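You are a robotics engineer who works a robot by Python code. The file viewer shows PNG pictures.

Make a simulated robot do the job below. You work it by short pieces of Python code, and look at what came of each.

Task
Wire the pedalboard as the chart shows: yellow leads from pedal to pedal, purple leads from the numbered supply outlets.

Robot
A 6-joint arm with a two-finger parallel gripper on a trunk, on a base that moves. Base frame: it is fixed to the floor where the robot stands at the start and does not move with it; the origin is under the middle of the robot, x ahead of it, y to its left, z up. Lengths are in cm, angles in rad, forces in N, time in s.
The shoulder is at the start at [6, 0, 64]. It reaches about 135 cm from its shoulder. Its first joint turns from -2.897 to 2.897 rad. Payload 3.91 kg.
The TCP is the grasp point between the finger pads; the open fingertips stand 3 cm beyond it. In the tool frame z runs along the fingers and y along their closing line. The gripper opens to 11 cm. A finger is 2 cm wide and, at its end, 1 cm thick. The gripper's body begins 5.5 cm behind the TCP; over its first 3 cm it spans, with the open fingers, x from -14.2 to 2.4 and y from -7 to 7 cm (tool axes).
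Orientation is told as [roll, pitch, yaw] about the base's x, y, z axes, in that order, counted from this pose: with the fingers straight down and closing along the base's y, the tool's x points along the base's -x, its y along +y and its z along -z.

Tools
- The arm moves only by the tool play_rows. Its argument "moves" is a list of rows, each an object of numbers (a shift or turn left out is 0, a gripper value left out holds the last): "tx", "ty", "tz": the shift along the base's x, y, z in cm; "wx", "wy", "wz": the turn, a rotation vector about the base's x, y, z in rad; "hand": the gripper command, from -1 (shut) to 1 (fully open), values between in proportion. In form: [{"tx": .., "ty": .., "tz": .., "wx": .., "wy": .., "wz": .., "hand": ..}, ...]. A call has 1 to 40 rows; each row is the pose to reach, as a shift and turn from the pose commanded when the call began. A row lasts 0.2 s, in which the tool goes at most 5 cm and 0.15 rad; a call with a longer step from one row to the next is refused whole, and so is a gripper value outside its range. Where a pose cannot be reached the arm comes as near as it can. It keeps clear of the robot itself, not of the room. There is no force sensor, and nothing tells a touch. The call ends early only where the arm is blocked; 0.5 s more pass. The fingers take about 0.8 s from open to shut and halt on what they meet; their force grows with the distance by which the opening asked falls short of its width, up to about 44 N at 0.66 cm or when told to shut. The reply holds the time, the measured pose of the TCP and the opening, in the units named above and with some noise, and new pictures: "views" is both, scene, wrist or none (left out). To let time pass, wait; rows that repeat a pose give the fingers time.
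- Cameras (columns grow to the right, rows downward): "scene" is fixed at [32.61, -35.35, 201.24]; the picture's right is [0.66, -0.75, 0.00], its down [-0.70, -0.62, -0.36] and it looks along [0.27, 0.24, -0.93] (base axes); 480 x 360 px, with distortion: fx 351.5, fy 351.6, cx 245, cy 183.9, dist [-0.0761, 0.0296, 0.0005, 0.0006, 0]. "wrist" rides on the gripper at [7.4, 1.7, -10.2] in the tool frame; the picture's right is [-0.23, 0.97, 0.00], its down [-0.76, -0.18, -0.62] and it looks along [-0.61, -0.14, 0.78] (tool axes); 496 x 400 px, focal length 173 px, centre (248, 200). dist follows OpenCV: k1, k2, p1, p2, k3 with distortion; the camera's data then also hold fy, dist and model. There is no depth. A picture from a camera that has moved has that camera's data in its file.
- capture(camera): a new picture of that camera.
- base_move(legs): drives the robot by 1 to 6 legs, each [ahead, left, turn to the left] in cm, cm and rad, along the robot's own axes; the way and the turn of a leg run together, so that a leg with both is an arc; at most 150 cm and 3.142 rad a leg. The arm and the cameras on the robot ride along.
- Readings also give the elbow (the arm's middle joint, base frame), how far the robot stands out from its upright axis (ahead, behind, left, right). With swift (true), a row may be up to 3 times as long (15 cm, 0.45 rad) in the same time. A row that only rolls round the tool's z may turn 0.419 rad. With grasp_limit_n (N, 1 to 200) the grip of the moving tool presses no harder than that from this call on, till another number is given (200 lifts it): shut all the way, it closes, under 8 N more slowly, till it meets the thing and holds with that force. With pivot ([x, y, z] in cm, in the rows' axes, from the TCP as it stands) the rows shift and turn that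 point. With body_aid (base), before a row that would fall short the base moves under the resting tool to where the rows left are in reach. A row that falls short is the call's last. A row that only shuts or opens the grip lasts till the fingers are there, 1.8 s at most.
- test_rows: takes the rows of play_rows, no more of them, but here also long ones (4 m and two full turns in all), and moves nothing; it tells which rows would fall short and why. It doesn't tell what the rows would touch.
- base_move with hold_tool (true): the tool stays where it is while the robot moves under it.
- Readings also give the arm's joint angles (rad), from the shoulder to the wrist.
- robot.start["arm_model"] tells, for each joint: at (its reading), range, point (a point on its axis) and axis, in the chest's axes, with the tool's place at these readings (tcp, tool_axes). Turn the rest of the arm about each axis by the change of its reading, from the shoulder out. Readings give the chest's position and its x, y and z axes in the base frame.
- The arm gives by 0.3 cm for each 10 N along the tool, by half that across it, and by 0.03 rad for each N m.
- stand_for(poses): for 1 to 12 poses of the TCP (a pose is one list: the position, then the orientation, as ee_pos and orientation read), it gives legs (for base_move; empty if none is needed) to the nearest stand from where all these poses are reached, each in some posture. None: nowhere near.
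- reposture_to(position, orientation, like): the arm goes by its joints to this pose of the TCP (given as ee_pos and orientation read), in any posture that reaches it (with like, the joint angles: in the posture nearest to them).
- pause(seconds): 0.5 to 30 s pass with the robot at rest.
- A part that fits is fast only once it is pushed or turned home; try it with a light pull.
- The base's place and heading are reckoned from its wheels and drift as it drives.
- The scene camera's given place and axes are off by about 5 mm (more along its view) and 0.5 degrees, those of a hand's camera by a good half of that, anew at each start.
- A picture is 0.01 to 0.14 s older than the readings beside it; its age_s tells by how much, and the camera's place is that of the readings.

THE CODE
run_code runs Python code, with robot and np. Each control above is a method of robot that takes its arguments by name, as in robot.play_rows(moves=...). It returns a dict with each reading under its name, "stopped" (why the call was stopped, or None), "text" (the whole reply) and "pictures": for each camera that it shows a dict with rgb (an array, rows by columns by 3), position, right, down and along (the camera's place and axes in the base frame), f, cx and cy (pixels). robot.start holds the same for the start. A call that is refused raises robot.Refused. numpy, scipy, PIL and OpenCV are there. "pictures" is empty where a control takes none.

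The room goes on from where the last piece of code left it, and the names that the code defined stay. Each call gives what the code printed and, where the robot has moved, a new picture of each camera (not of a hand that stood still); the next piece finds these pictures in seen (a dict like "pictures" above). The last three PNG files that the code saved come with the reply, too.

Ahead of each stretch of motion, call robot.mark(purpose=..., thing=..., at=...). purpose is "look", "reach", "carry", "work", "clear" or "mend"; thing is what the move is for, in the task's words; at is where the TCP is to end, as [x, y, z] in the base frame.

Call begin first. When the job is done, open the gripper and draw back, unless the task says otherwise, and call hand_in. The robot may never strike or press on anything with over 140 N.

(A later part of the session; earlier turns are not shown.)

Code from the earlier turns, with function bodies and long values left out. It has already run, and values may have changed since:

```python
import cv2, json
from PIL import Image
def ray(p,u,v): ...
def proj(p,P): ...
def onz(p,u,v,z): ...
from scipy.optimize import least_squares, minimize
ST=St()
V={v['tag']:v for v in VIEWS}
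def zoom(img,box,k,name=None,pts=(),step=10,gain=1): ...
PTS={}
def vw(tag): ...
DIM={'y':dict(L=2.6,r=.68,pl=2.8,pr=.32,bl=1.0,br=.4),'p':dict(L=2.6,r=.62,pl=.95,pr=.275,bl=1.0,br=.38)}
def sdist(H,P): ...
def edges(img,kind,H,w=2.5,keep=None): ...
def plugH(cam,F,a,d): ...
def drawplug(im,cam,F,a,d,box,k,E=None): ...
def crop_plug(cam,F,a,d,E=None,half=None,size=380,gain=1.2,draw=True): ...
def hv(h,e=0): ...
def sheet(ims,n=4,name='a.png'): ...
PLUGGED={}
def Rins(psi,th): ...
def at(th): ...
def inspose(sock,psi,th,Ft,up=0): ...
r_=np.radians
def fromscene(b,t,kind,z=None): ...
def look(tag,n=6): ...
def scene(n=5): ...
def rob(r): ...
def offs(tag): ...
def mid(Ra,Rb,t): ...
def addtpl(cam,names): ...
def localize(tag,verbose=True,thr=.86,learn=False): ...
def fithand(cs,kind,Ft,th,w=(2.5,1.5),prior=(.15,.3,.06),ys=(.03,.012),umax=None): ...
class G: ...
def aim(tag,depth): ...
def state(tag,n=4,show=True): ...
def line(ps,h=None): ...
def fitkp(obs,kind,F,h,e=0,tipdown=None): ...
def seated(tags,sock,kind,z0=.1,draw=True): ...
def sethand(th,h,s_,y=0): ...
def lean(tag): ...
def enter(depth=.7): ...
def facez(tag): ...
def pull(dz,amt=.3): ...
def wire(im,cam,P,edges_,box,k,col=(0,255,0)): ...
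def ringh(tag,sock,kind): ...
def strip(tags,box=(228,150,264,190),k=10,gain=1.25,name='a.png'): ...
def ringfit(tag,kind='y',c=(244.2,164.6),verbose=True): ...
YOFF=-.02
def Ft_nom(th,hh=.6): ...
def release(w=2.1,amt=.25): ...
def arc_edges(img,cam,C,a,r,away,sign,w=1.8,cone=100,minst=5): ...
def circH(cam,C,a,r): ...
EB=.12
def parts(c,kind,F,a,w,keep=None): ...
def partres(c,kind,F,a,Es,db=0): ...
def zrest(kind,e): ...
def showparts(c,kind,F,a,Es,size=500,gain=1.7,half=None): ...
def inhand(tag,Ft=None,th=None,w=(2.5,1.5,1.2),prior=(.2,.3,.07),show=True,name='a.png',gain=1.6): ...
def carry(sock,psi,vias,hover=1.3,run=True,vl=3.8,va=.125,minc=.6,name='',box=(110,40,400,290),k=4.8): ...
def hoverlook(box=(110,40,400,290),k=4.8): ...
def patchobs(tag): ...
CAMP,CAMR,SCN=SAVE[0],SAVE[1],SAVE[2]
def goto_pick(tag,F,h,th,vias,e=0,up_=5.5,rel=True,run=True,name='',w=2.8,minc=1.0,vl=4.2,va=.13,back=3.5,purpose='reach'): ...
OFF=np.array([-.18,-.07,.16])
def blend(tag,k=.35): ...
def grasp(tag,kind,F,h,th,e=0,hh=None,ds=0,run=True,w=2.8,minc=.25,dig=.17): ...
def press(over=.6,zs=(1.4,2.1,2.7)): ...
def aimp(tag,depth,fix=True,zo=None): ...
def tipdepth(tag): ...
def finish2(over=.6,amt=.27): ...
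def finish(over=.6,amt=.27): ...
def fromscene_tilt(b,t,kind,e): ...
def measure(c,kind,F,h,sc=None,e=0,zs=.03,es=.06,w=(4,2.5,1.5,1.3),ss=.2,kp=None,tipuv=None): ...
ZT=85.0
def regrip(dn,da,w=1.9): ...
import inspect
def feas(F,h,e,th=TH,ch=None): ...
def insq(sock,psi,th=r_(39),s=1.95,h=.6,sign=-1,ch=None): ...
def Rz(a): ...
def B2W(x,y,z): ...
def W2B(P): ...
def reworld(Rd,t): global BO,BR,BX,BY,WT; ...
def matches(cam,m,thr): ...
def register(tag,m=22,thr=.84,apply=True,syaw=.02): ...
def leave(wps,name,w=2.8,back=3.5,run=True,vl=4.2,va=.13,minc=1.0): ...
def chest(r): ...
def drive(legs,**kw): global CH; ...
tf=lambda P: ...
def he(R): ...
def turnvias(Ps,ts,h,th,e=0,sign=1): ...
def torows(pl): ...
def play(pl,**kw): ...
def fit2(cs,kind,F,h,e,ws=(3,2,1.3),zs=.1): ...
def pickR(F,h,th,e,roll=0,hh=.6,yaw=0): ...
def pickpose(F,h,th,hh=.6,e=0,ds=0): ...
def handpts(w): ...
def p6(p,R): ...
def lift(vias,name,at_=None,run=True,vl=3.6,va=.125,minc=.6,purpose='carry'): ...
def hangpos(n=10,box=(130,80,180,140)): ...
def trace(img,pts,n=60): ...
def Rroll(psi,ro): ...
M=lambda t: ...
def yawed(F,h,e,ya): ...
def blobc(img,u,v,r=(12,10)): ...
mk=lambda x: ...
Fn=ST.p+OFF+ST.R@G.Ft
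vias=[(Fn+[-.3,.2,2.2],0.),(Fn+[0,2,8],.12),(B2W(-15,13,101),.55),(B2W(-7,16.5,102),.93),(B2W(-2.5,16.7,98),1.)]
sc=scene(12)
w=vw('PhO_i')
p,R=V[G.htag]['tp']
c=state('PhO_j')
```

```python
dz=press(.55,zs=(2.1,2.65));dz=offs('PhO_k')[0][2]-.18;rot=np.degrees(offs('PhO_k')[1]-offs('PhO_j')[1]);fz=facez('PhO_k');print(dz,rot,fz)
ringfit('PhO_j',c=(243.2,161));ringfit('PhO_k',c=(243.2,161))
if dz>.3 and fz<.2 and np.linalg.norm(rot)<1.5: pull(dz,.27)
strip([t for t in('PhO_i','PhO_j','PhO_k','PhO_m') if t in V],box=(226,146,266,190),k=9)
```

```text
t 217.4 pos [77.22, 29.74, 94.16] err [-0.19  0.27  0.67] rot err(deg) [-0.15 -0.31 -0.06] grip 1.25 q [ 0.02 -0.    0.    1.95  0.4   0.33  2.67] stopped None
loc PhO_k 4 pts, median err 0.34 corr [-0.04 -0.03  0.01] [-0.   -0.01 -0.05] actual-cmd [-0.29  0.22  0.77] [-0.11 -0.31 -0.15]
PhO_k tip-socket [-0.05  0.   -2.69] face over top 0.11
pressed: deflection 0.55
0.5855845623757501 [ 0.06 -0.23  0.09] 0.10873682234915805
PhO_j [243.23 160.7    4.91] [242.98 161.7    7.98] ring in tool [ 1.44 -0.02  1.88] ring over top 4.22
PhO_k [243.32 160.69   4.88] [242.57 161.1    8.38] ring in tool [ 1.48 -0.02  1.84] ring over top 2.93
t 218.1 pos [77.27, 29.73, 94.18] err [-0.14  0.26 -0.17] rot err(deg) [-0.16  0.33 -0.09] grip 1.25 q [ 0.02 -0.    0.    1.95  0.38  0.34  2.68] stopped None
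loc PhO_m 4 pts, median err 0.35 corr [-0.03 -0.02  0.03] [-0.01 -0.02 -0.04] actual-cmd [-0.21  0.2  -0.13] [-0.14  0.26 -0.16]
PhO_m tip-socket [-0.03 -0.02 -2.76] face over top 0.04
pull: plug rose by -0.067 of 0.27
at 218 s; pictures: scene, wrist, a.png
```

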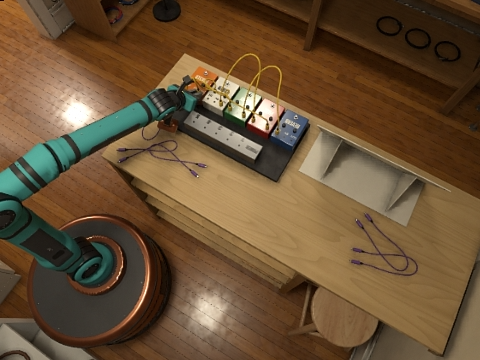

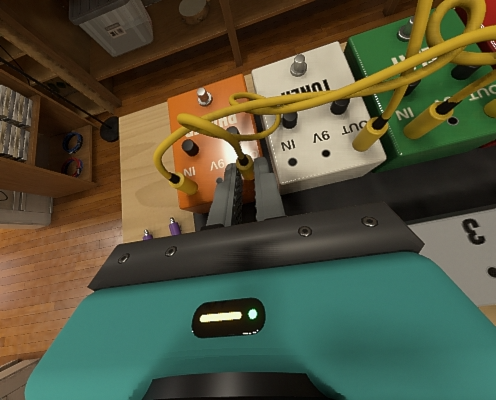

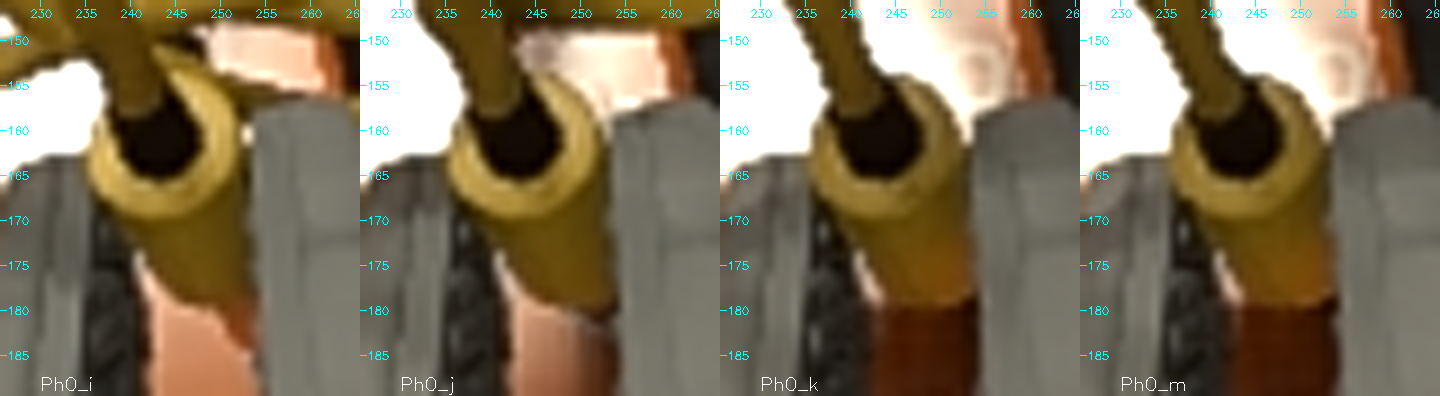

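```python
PLUGGED['PhO']='y'
ok=leave([(B2W(-11,16.5,99.5),Rins(r_(14),r_(44))),(B2W(-20,15,99),Rins(r_(50),r_(34))),(B2W(-26,12,95.5),Rins(r_(92),r_(24)))],'yellow plug in PHASER OUT',va=.145,w=2.6)
c=look('tang',10);localize('tang');c=vw('tang');sc=scene(10)
zoom(c['rgb'],(130,20,370,180),5.6,'a.png',step=10,gain=1.25);zoom(sc['rgb'],(100,60,300,200),6.5,'b.png',step=10)
```

```text
16 rows; ik 0.01 q [ 0.31 -0.09  0.    1.91  0.4   1.47  1.16] [(5.19, 'tip', 'supply', 2), (7.02, 'finger', 'supply', 0), (7.35, 'tip', 'table', 11), (8.15, 'tip', 'plugPhO', 0)]
t 222.1 pos [54.86, 20.69, 95.54] err [-0.07  0.02  0.04] rot err(deg) [ 0.3  -0.15 -0.13] grip 2.54 q [ 0.31 -0.1   0.    1.92  0.4   1.48  1.16] stopped None
loc tang 7 pts, median err 0.25 corr [0.14 0.04 0.07] [ 0.04 -0.13  0.08] actual-cmd [0.1  0.08 0.13] [ 0.38 -0.27 -0.04]
at 222 s; pictures: scene, wrist, a.png, b.png
```

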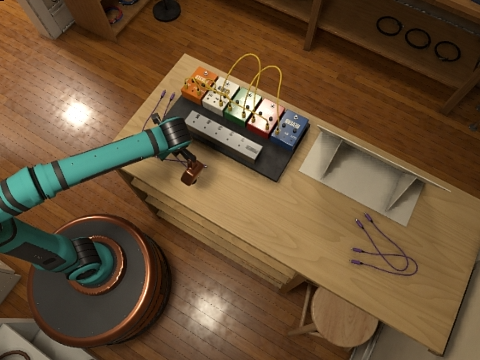

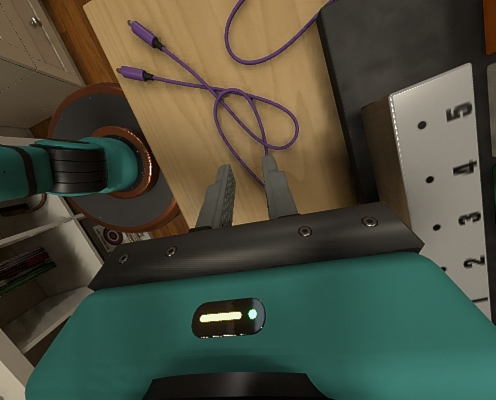

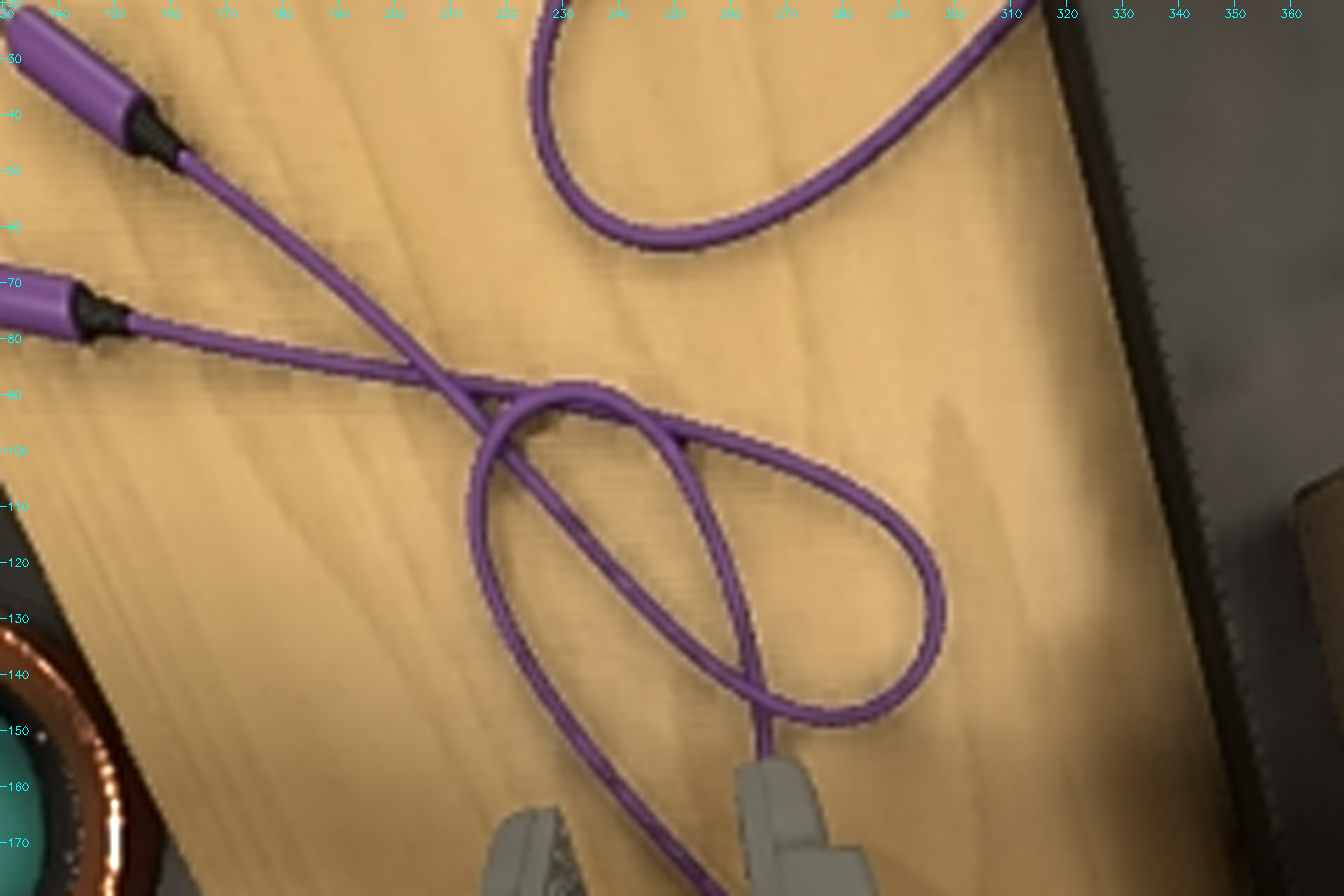

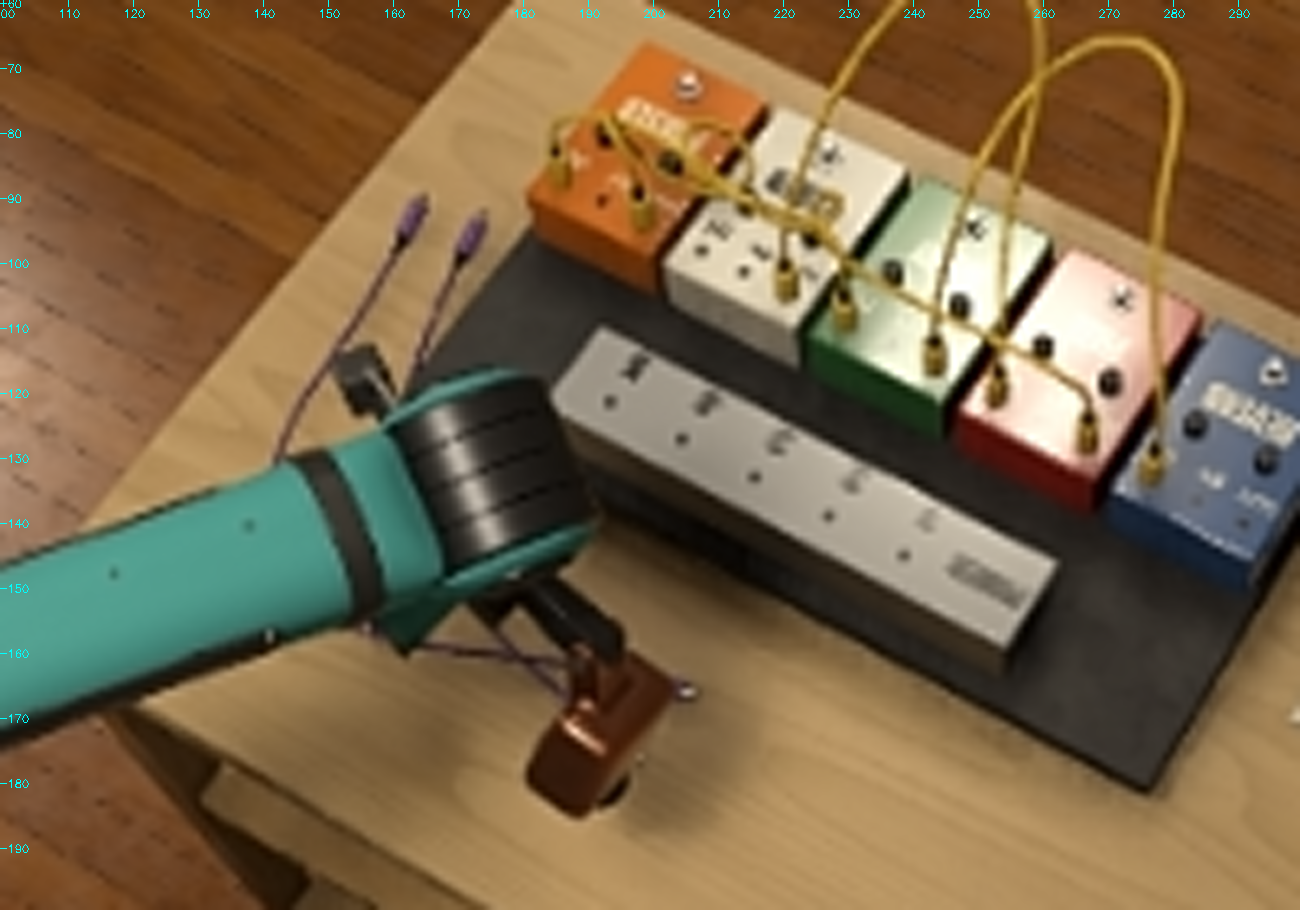

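```python
ims=[zoom(V['tang']['rgb'],(110,5,190,85),6,step=10,gain=1.4),zoom(V['y1a_h']['rgb'],(0,30,100,130),4.8,step=10,gain=1.6),zoom(V['y2a_h']['rgb'],(200,105,270,175),480/70,step=10,gain=1.3),zoom(V['pre_l']['rgb'],(155,35,225,105),480/70,step=10,gain=1.4),zoom(V['PhO_i']['rgb'],(150,180,210,240),8,step=10,gain=1.3),zoom(V['TuO_m']['rgb'],(70,175,130,235),8,step=10,gain=1.3)]
sheet([cv2.resize(i,(480,480)) for i in ims],3,'a.png')
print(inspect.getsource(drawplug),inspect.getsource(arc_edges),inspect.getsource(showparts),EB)
```

```text
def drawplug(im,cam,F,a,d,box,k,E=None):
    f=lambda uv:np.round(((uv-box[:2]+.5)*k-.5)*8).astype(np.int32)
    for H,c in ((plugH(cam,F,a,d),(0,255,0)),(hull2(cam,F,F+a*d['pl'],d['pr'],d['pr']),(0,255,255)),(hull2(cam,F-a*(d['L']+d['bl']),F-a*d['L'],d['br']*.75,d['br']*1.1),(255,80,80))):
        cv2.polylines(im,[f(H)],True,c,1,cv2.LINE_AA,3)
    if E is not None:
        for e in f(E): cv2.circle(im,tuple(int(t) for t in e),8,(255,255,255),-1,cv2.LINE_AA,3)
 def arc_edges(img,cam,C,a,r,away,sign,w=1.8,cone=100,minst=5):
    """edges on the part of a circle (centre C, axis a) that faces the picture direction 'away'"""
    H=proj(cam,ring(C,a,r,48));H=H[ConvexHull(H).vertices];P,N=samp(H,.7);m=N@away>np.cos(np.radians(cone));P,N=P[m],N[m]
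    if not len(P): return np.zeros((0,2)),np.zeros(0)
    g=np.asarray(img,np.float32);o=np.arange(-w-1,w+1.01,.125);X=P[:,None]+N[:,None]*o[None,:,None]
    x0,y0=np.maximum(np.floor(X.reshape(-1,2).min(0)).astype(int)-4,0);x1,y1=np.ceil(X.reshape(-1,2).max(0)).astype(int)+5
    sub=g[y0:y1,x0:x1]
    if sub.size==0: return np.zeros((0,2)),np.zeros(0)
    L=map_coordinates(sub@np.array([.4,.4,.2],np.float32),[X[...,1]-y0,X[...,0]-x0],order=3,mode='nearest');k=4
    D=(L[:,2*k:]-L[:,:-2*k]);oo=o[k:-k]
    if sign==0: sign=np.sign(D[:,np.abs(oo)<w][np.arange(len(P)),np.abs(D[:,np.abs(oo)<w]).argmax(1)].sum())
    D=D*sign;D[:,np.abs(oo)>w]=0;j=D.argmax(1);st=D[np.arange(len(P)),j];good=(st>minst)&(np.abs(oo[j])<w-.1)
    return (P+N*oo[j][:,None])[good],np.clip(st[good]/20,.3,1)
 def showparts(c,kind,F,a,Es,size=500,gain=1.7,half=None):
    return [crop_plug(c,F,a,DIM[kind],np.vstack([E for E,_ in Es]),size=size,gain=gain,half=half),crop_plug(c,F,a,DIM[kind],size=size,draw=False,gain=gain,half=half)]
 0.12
at 222 s; pictures: a.png
```

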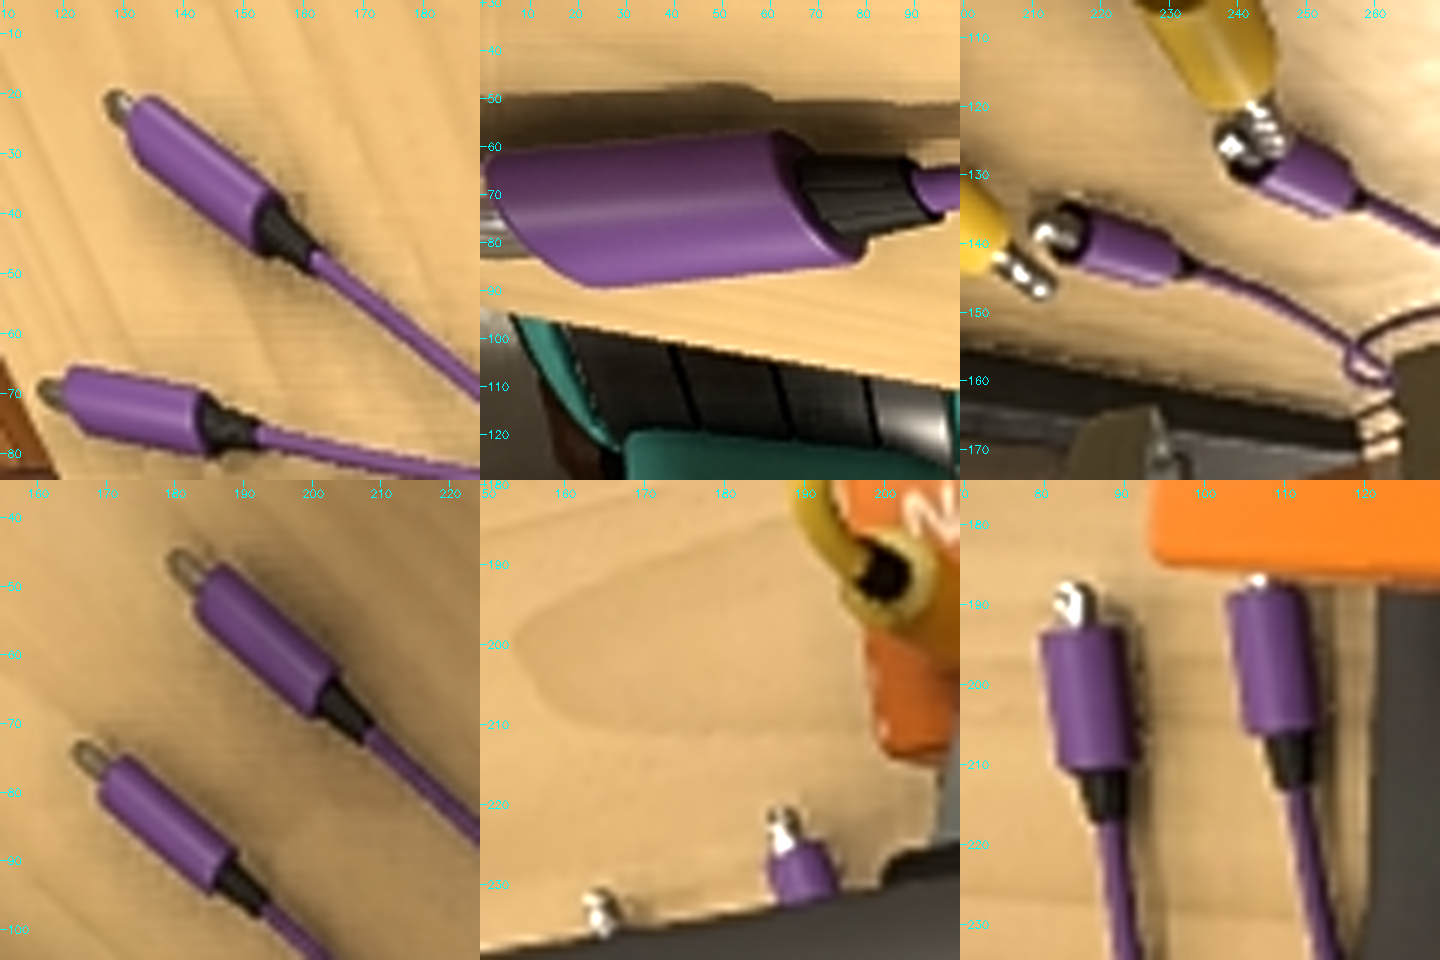

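```python
def fitdim(c,b,t,zt=ZT):
    d=dict(DIM['p']);B=onz(c,*b,zt+.55);T_=onz(c,*t,zt+.55);a=(T_-B)/np.linalg.norm(T_-B);x=np.r_[(T_-a*.8)[:2],np.arctan2(a[1],a[0]),2.5,.58]
    def un(x): dd=dict(d);dd['L']=x[3];dd['r']=x[4];return np.r_[x[:2],zt+x[4]],hv(x[2]),dd
    for ww in(3,2,1.3):
        E,wt=edges(c['rgb'],'p',plugH(c,*un(x)),ww)
        x=least_squares(lambda x:np.r_[rob((sdist(plugH(c,*un(x)),E)-EB)/.35)*wt,(x[3]-2.5)/.5],x).x
    F,a,dd=un(x);print('L',x[3].round(2),'r',x[4].round(3),'tip',((onz(c,*t,F[2])-F)@a).round(2),'boot end',((F-onz(c,*b,F[2]))@a).round(2),len(E))
    return crop_plug(c,F,a,dd,E,size=480,gain=1.4)
ims=[fitdim(vw('tang'),(162,48),(127,20),85.0),fitdim(vw('tang'),(153,77),(115.5,69.5)),fitdim(vw('pre_l'),(208,71.5),(179,44.7)),fitdim(vw('pre_l'),(193,97),(165.3,73)),fitdim(vw('TuO_m'),(88,217),(83.3,187.3))]
sheet(ims,3)
```

```text
L 2.41 r 0.569 tip 1.05 boot end 3.54 97
L 2.39 r 0.571 tip 1.06 boot end 3.56 84
L 2.26 r 0.57 tip 1.02 boot end 3.55 87
L 2.22 r 0.567 tip 1.0 boot end 3.53 78
L 2.47 r 0.568 tip 0.97 boot end 3.5 65
at 222 s; pictures: a.png
```

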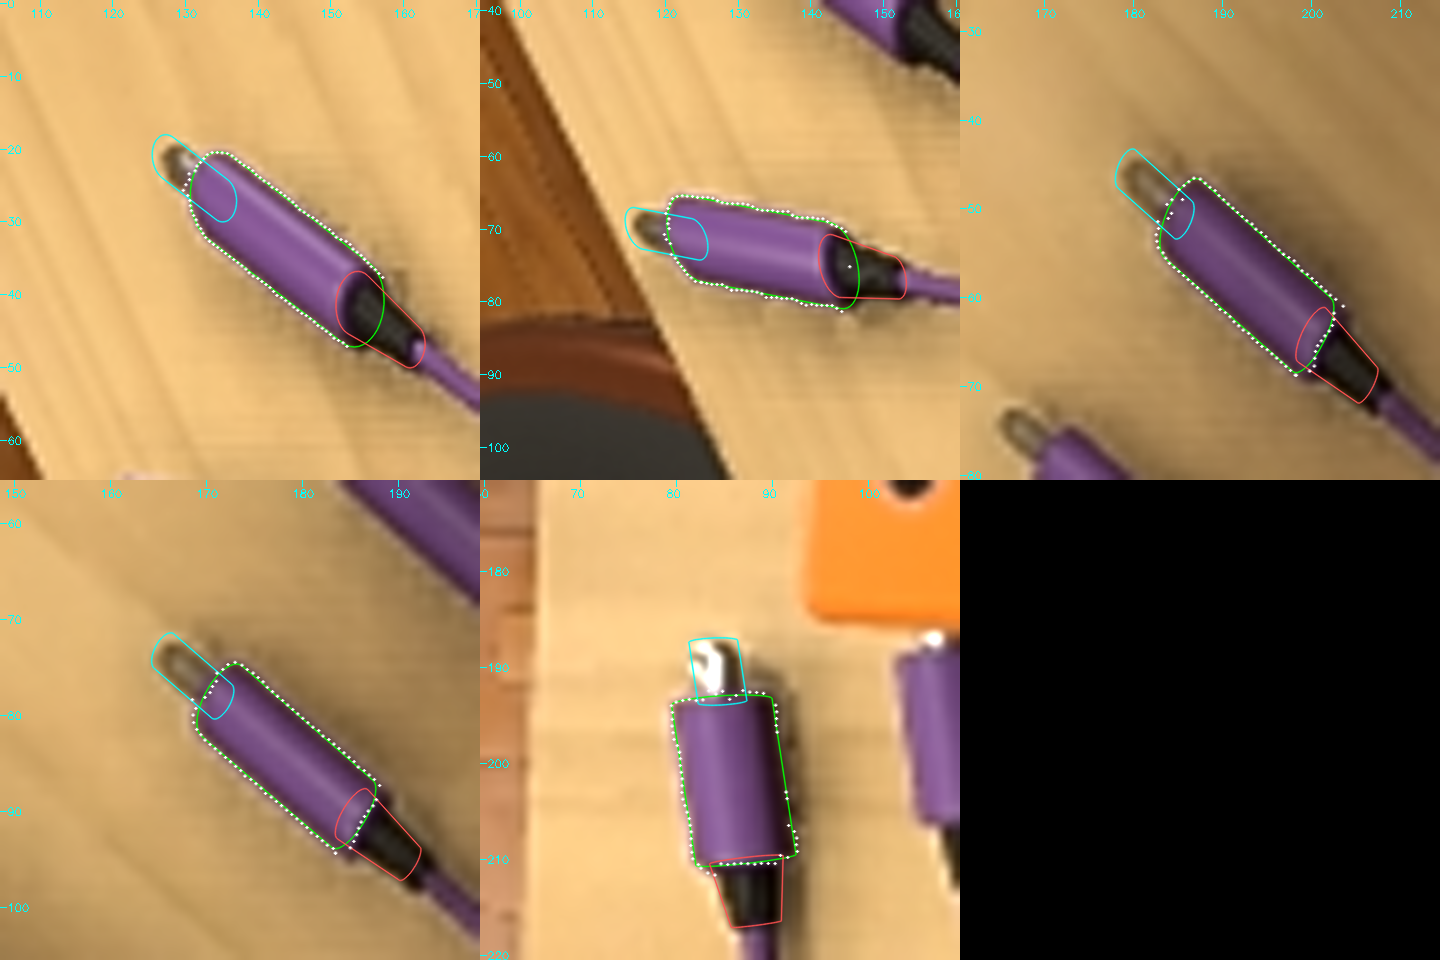

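```python
DIM['p']=dict(L=2.42,r=.57,pl=.95,pr=.275,bl=1.1,br=.40)
def obst_plug(n_): return (2.9 if PLUGGED[n_]=='y' else 3.4)
F,h=fromscene((194.6,163.3),(206,166.2),'p',85.57)
thp=r_(45)
vias=turnvias([(B2W(-25,8,95.5))],[.5],h,thp,sign=1)
c=goto_pick('p2a_h',F,h,thp,vias,rel=False,name='purple lead for outlet 3',va=.146,w=2.6,up_=4.5)
if c is not None:
    c=blend('p2a_h');print(offs('p2a_h'));F,h,e=measure(c,'p',F,h,scene());zoom(c['rgb'],(120,40,380,240),5,'b.png')
```

```text
len 4.37 of 4.47 F [60.82 10.41 85.57] heading -64.4
10 rows; ik 0.0 [0.] q [ 0.03 -0.14  0.    2.1  -0.87  0.96  1.53] [ 0.04 -0.11  0.    2.16 -0.92  0.9   1.61] max [0.87 1.46 1.53] dq 0.17 
 [(4.31, 'tip', 'table', 9), (5.64, 'palm', 'supply', 9), (6.01, 'finger', 'table', 9), (6.36, 'tip', 'board', 9)] 
 at grasp [(-0.03, 'tip', 'table', 0), (1.67, 'finger', 'table', 0), (3.34, 'camera', 'table', 0), (4.44, 'palm', 'supply', 0), (4.9, 'palm', 'board', 0)]
t 224.8 pos [59.2, 13.96, 92.21] err [-0.18  0.12  0.07] rot err(deg) [ 0.35 -0.01  0.54] grip 2.54 q [ 0.04 -0.14  0.    2.1  -0.86  0.96  1.52] stopped None
(array([-0.16,  0.01,  0.15]), array([0., 0., 0.]))
fit F [60.86  9.84 85.72] heading -64.5 elev 3.3 over rest 0.02 along shift 0.53 [69, 8, 14] []
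at 225 s; pictures: scene, wrist, a.png, b.png
```

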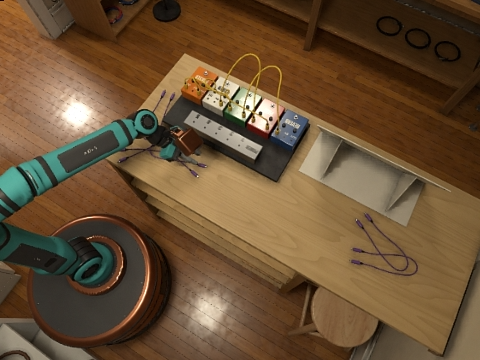

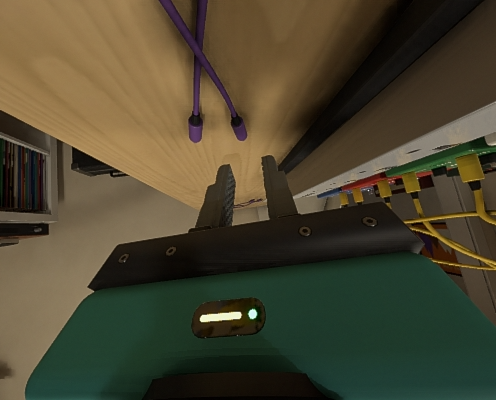

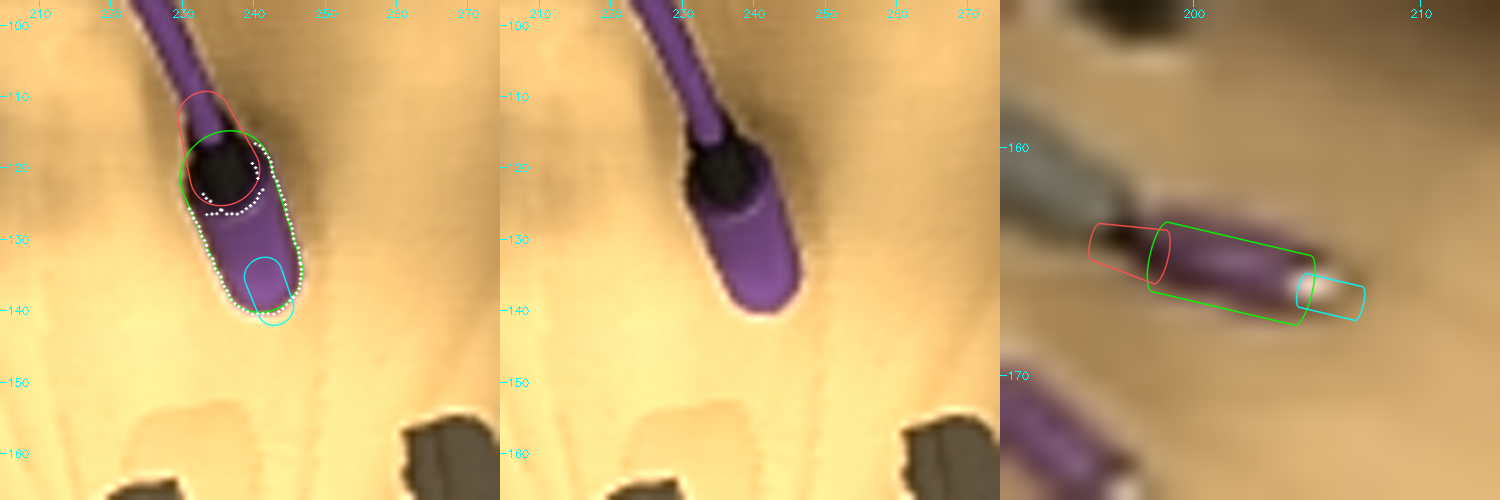

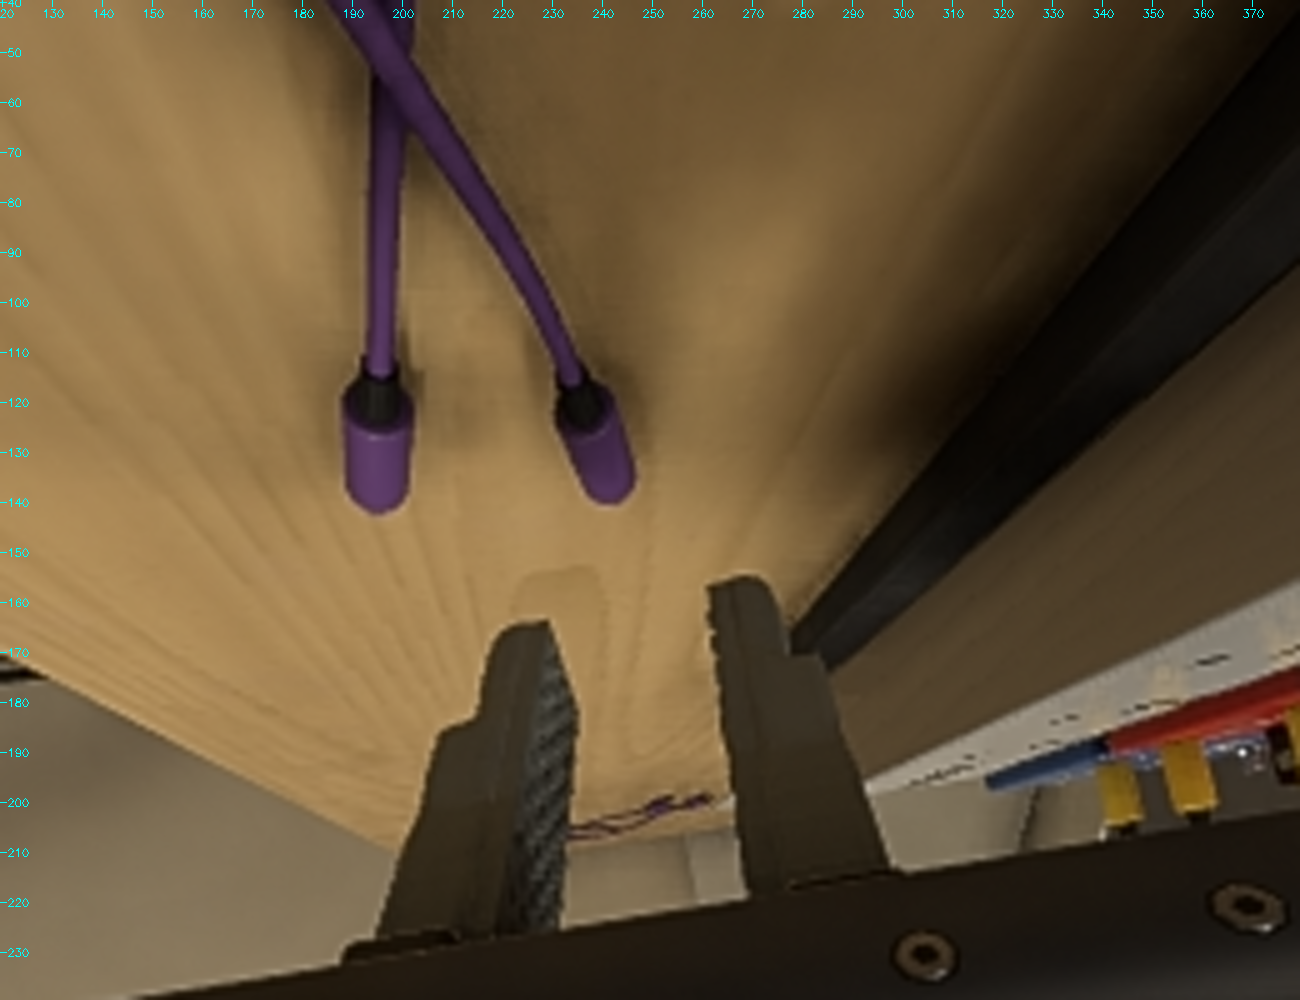

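```python
F,h,e=measure(c,'p',F,h,None,e=0,es=.015,ss=.5,w=(2,1.5,1.3))
Image.open('a.png').save('b.png')
c=grasp('p2a_h','p',F,h,thp,0,dig=.2,w=2.6,ds=0.0)
```

```text
fit F [60.93  9.64 85.6 ] heading -65.1 elev 0.7 over rest 0.0 along shift 0.21 [69, 16, 9] []
h 0.8 offset [-0.16  0.01  0.15] [(-0.2, 'tip', 'table', 3), (1.5, 'finger', 'table', 3), (3.17, 'camera', 'table', 3), (4.3, 'palm', 'supply', 3), (4.7, 'palm', 'board', 3)]
t 226.7 pos [59.5, 12.73, 87.79] err [-0.23  0.17  0.31] rot err(deg) [-0.27 -0.17  0.49] grip 1.04 q [ 0.06 -0.11  0.    2.16 -0.93  0.89  1.61] stopped None
actual-cmd [-0.23  0.17  0.4 ]
p2a_hc in hand: theta 45.4 h 0.5 s 1.763 tip [-1.28 -0.02  4.55] [43, 23, 16]
at 227 s; pictures: scene, wrist, b.png, a.png
```

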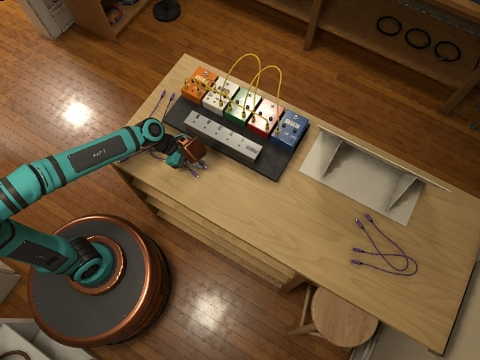

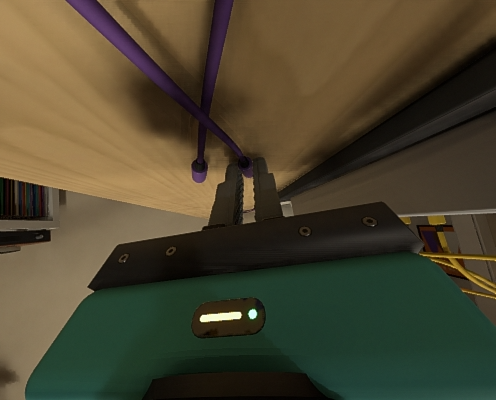

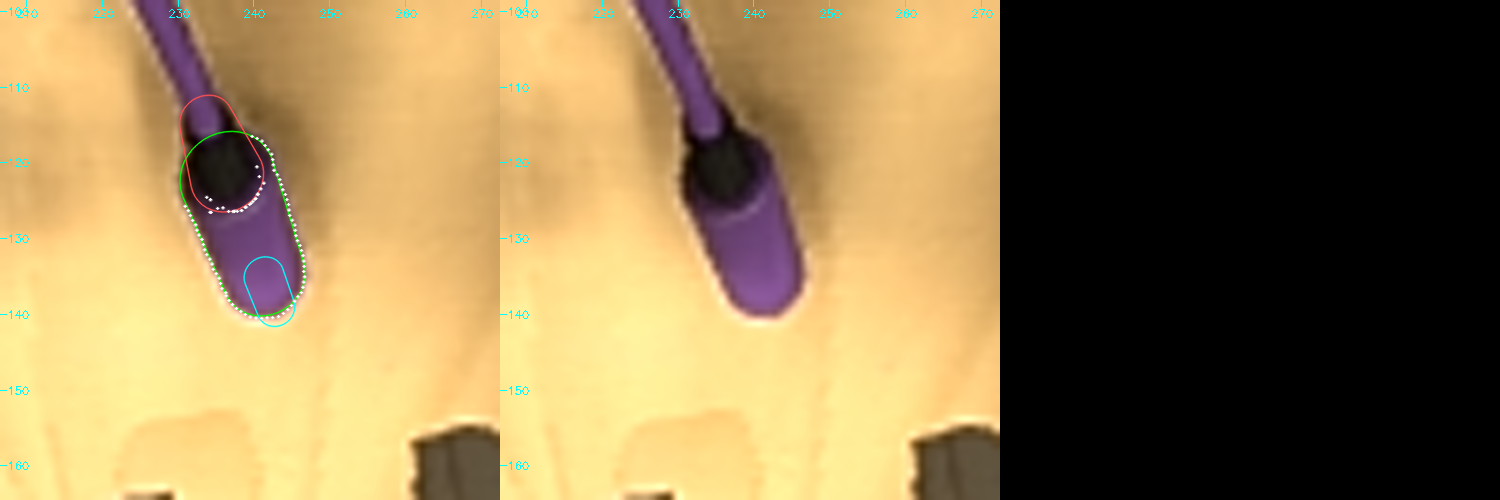

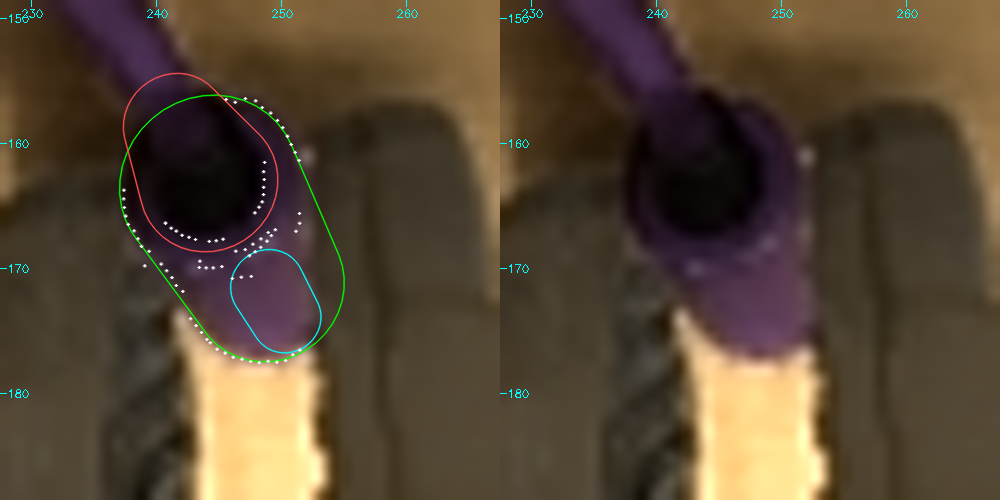

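```python
DIM['p'].update(r=.555,br=.37);sethand(45.4,.52,1.76,YOFF);inhand('p2a_hc',prior=(.1,.3,.03),w=(1.6,1.3,1.2),show=False)
Fn=ST.p+np.array([-.23,.17,.35])+ST.R@G.Ft;R0p=ST.R.copy();Ri=Rins(r_(20),G.th);M=lambda t:mid(R0p,Ri,t)
G.name='purple plug into outlet 3'
if lift([(Fn+[0,0,2],M(0)),(Fn+[-.5,2,9],M(.2))],G.name,inspose('S3',r_(15),G.th,G.Ft)[0],vl=3):
    c=look('p2_up');inhand('p2_up',prior=(.1,.3,.03),w=(1.6,1.3,1.2));zoom(c['rgb'],(120,0,380,200),5,'b.png')
```

```text
p2a_hc in hand: theta 46.4 h 0.501 s 1.686 tip [-1.25 -0.02  4.46] [48, 22, 15]
6 rows; ik 0.02 q [ 0.1  -0.15  0.    1.96 -0.52  1.05  1.58] max [0.91 1.05 1.58] min q6 0.92 dq 0.1 [(4.02, 'tip', 'table', 0), (5.56, 'palm', 'supply', 0), (5.73, 'finger', 'table', 0)]
t 228.5 pos [59.09, 14.29, 97.51] err [-0.22  0.12 -0.01] rot err(deg) [-0.12 -0.06  0.46] grip 1.03 q [ 0.1  -0.16  0.    1.96 -0.52  1.05  1.57] stopped None
p2_up in hand: theta 45.6 h 0.511 s 1.724 tip [-1.27 -0.02  4.51] [46, 21, 17]
at 229 s; pictures: scene, wrist, a.png, b.png
```

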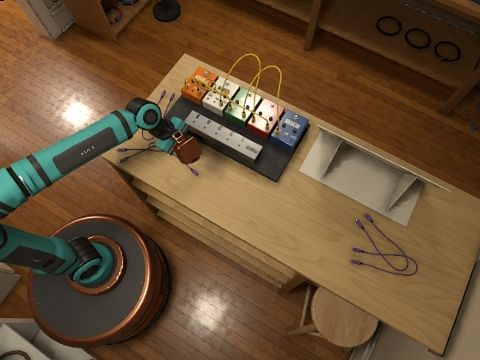

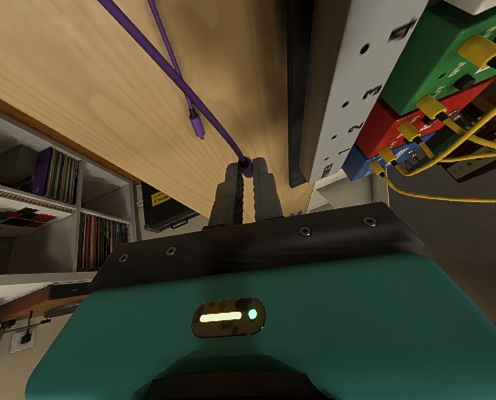

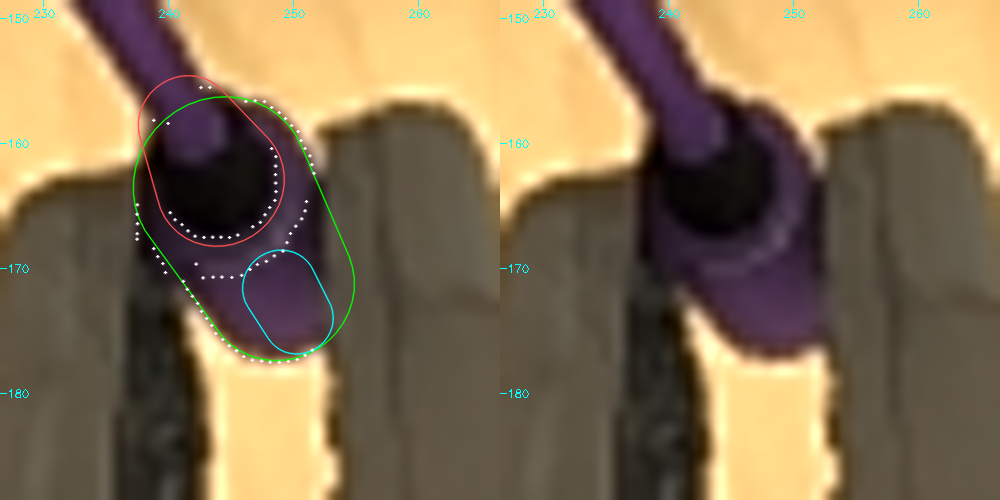

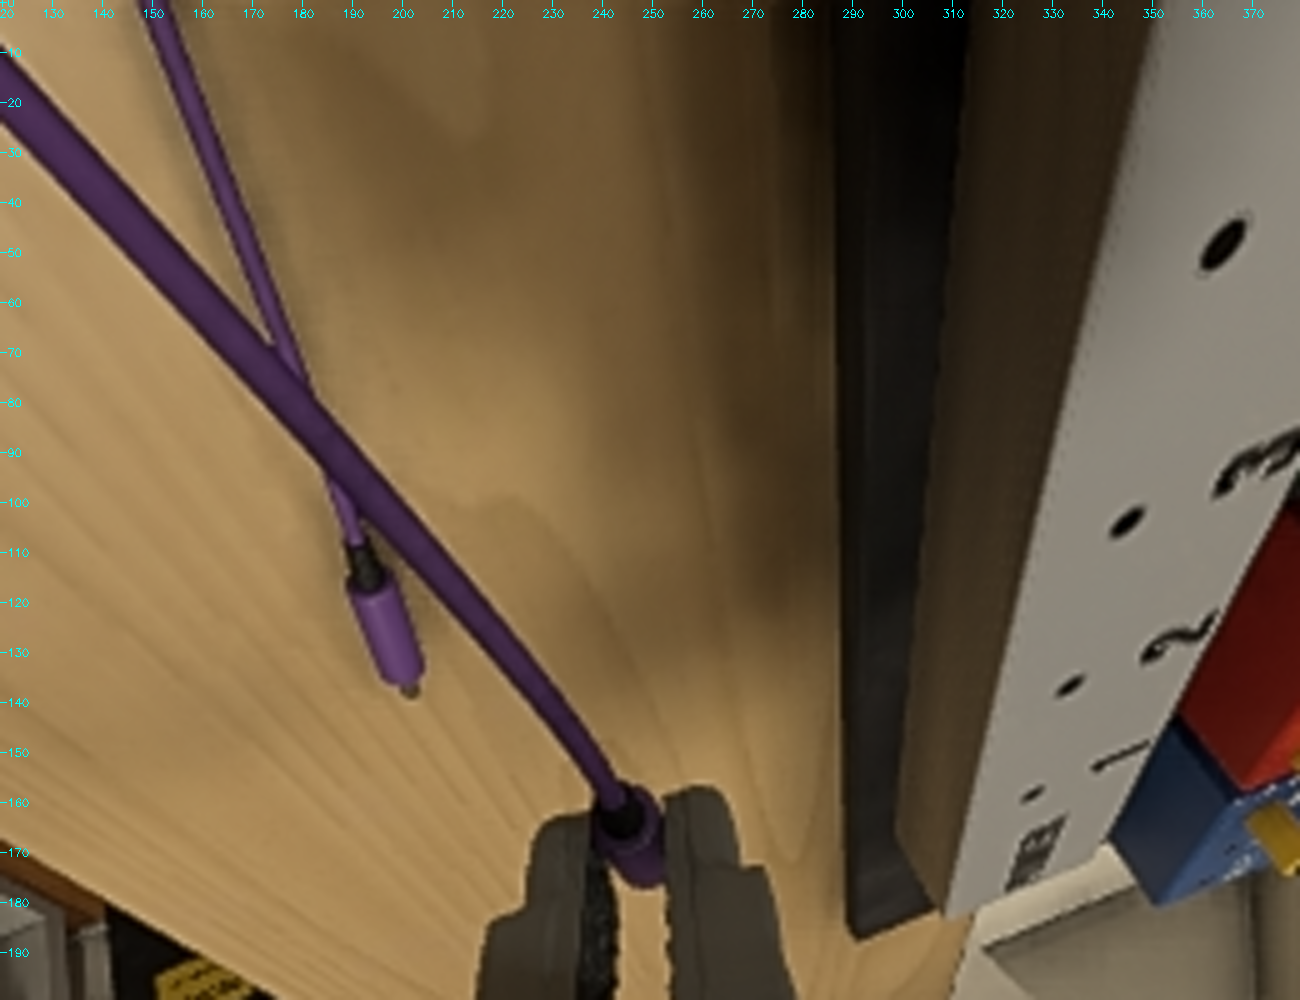

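```python
sethand(45.6,.51,1.72,YOFF);Ri=Rins(r_(24),G.th)
if lift([(B2W(-23.5,8,102),M(.48)),(B2W(-24.5,15,113),M(.85)),(B2W(-25,17,121),Ri),(B2W(-25,17,129),Ri)],G.name,inspose('S3',r_(15),G.th,G.Ft)[0],vl=3.2):
    c=look('p2_up2',2);sc=scene(1);zoom(sc['rgb'],(80,40,280,220),6.5,'a.png',step=10);zoom(c['rgb'],(160,60,400,240),5,'b.png',step=10)
```

```text
18 rows; ik 0.02 q [ 0.27 -0.29  0.    1.49  0.49  1.31  2.48] max [0.51 1.31 2.48] min q6 1.07 dq 0.09 [(10.01, 'tip', 'supply', 0), (11.5, 'finger', 'supply', 0), (11.53, 'tip', 'table', 0)]
t 232.9 pos [52.85, 24.88, 132.08] err [-0.01  0.08 -0.02] rot err(deg) [-0.27 -0.19 -0.29] grip 1.03 q [ 0.27 -0.29  0.    1.49  0.48  1.31  2.49] stopped None
at 233 s; pictures: scene, wrist, a.png, b.png
```

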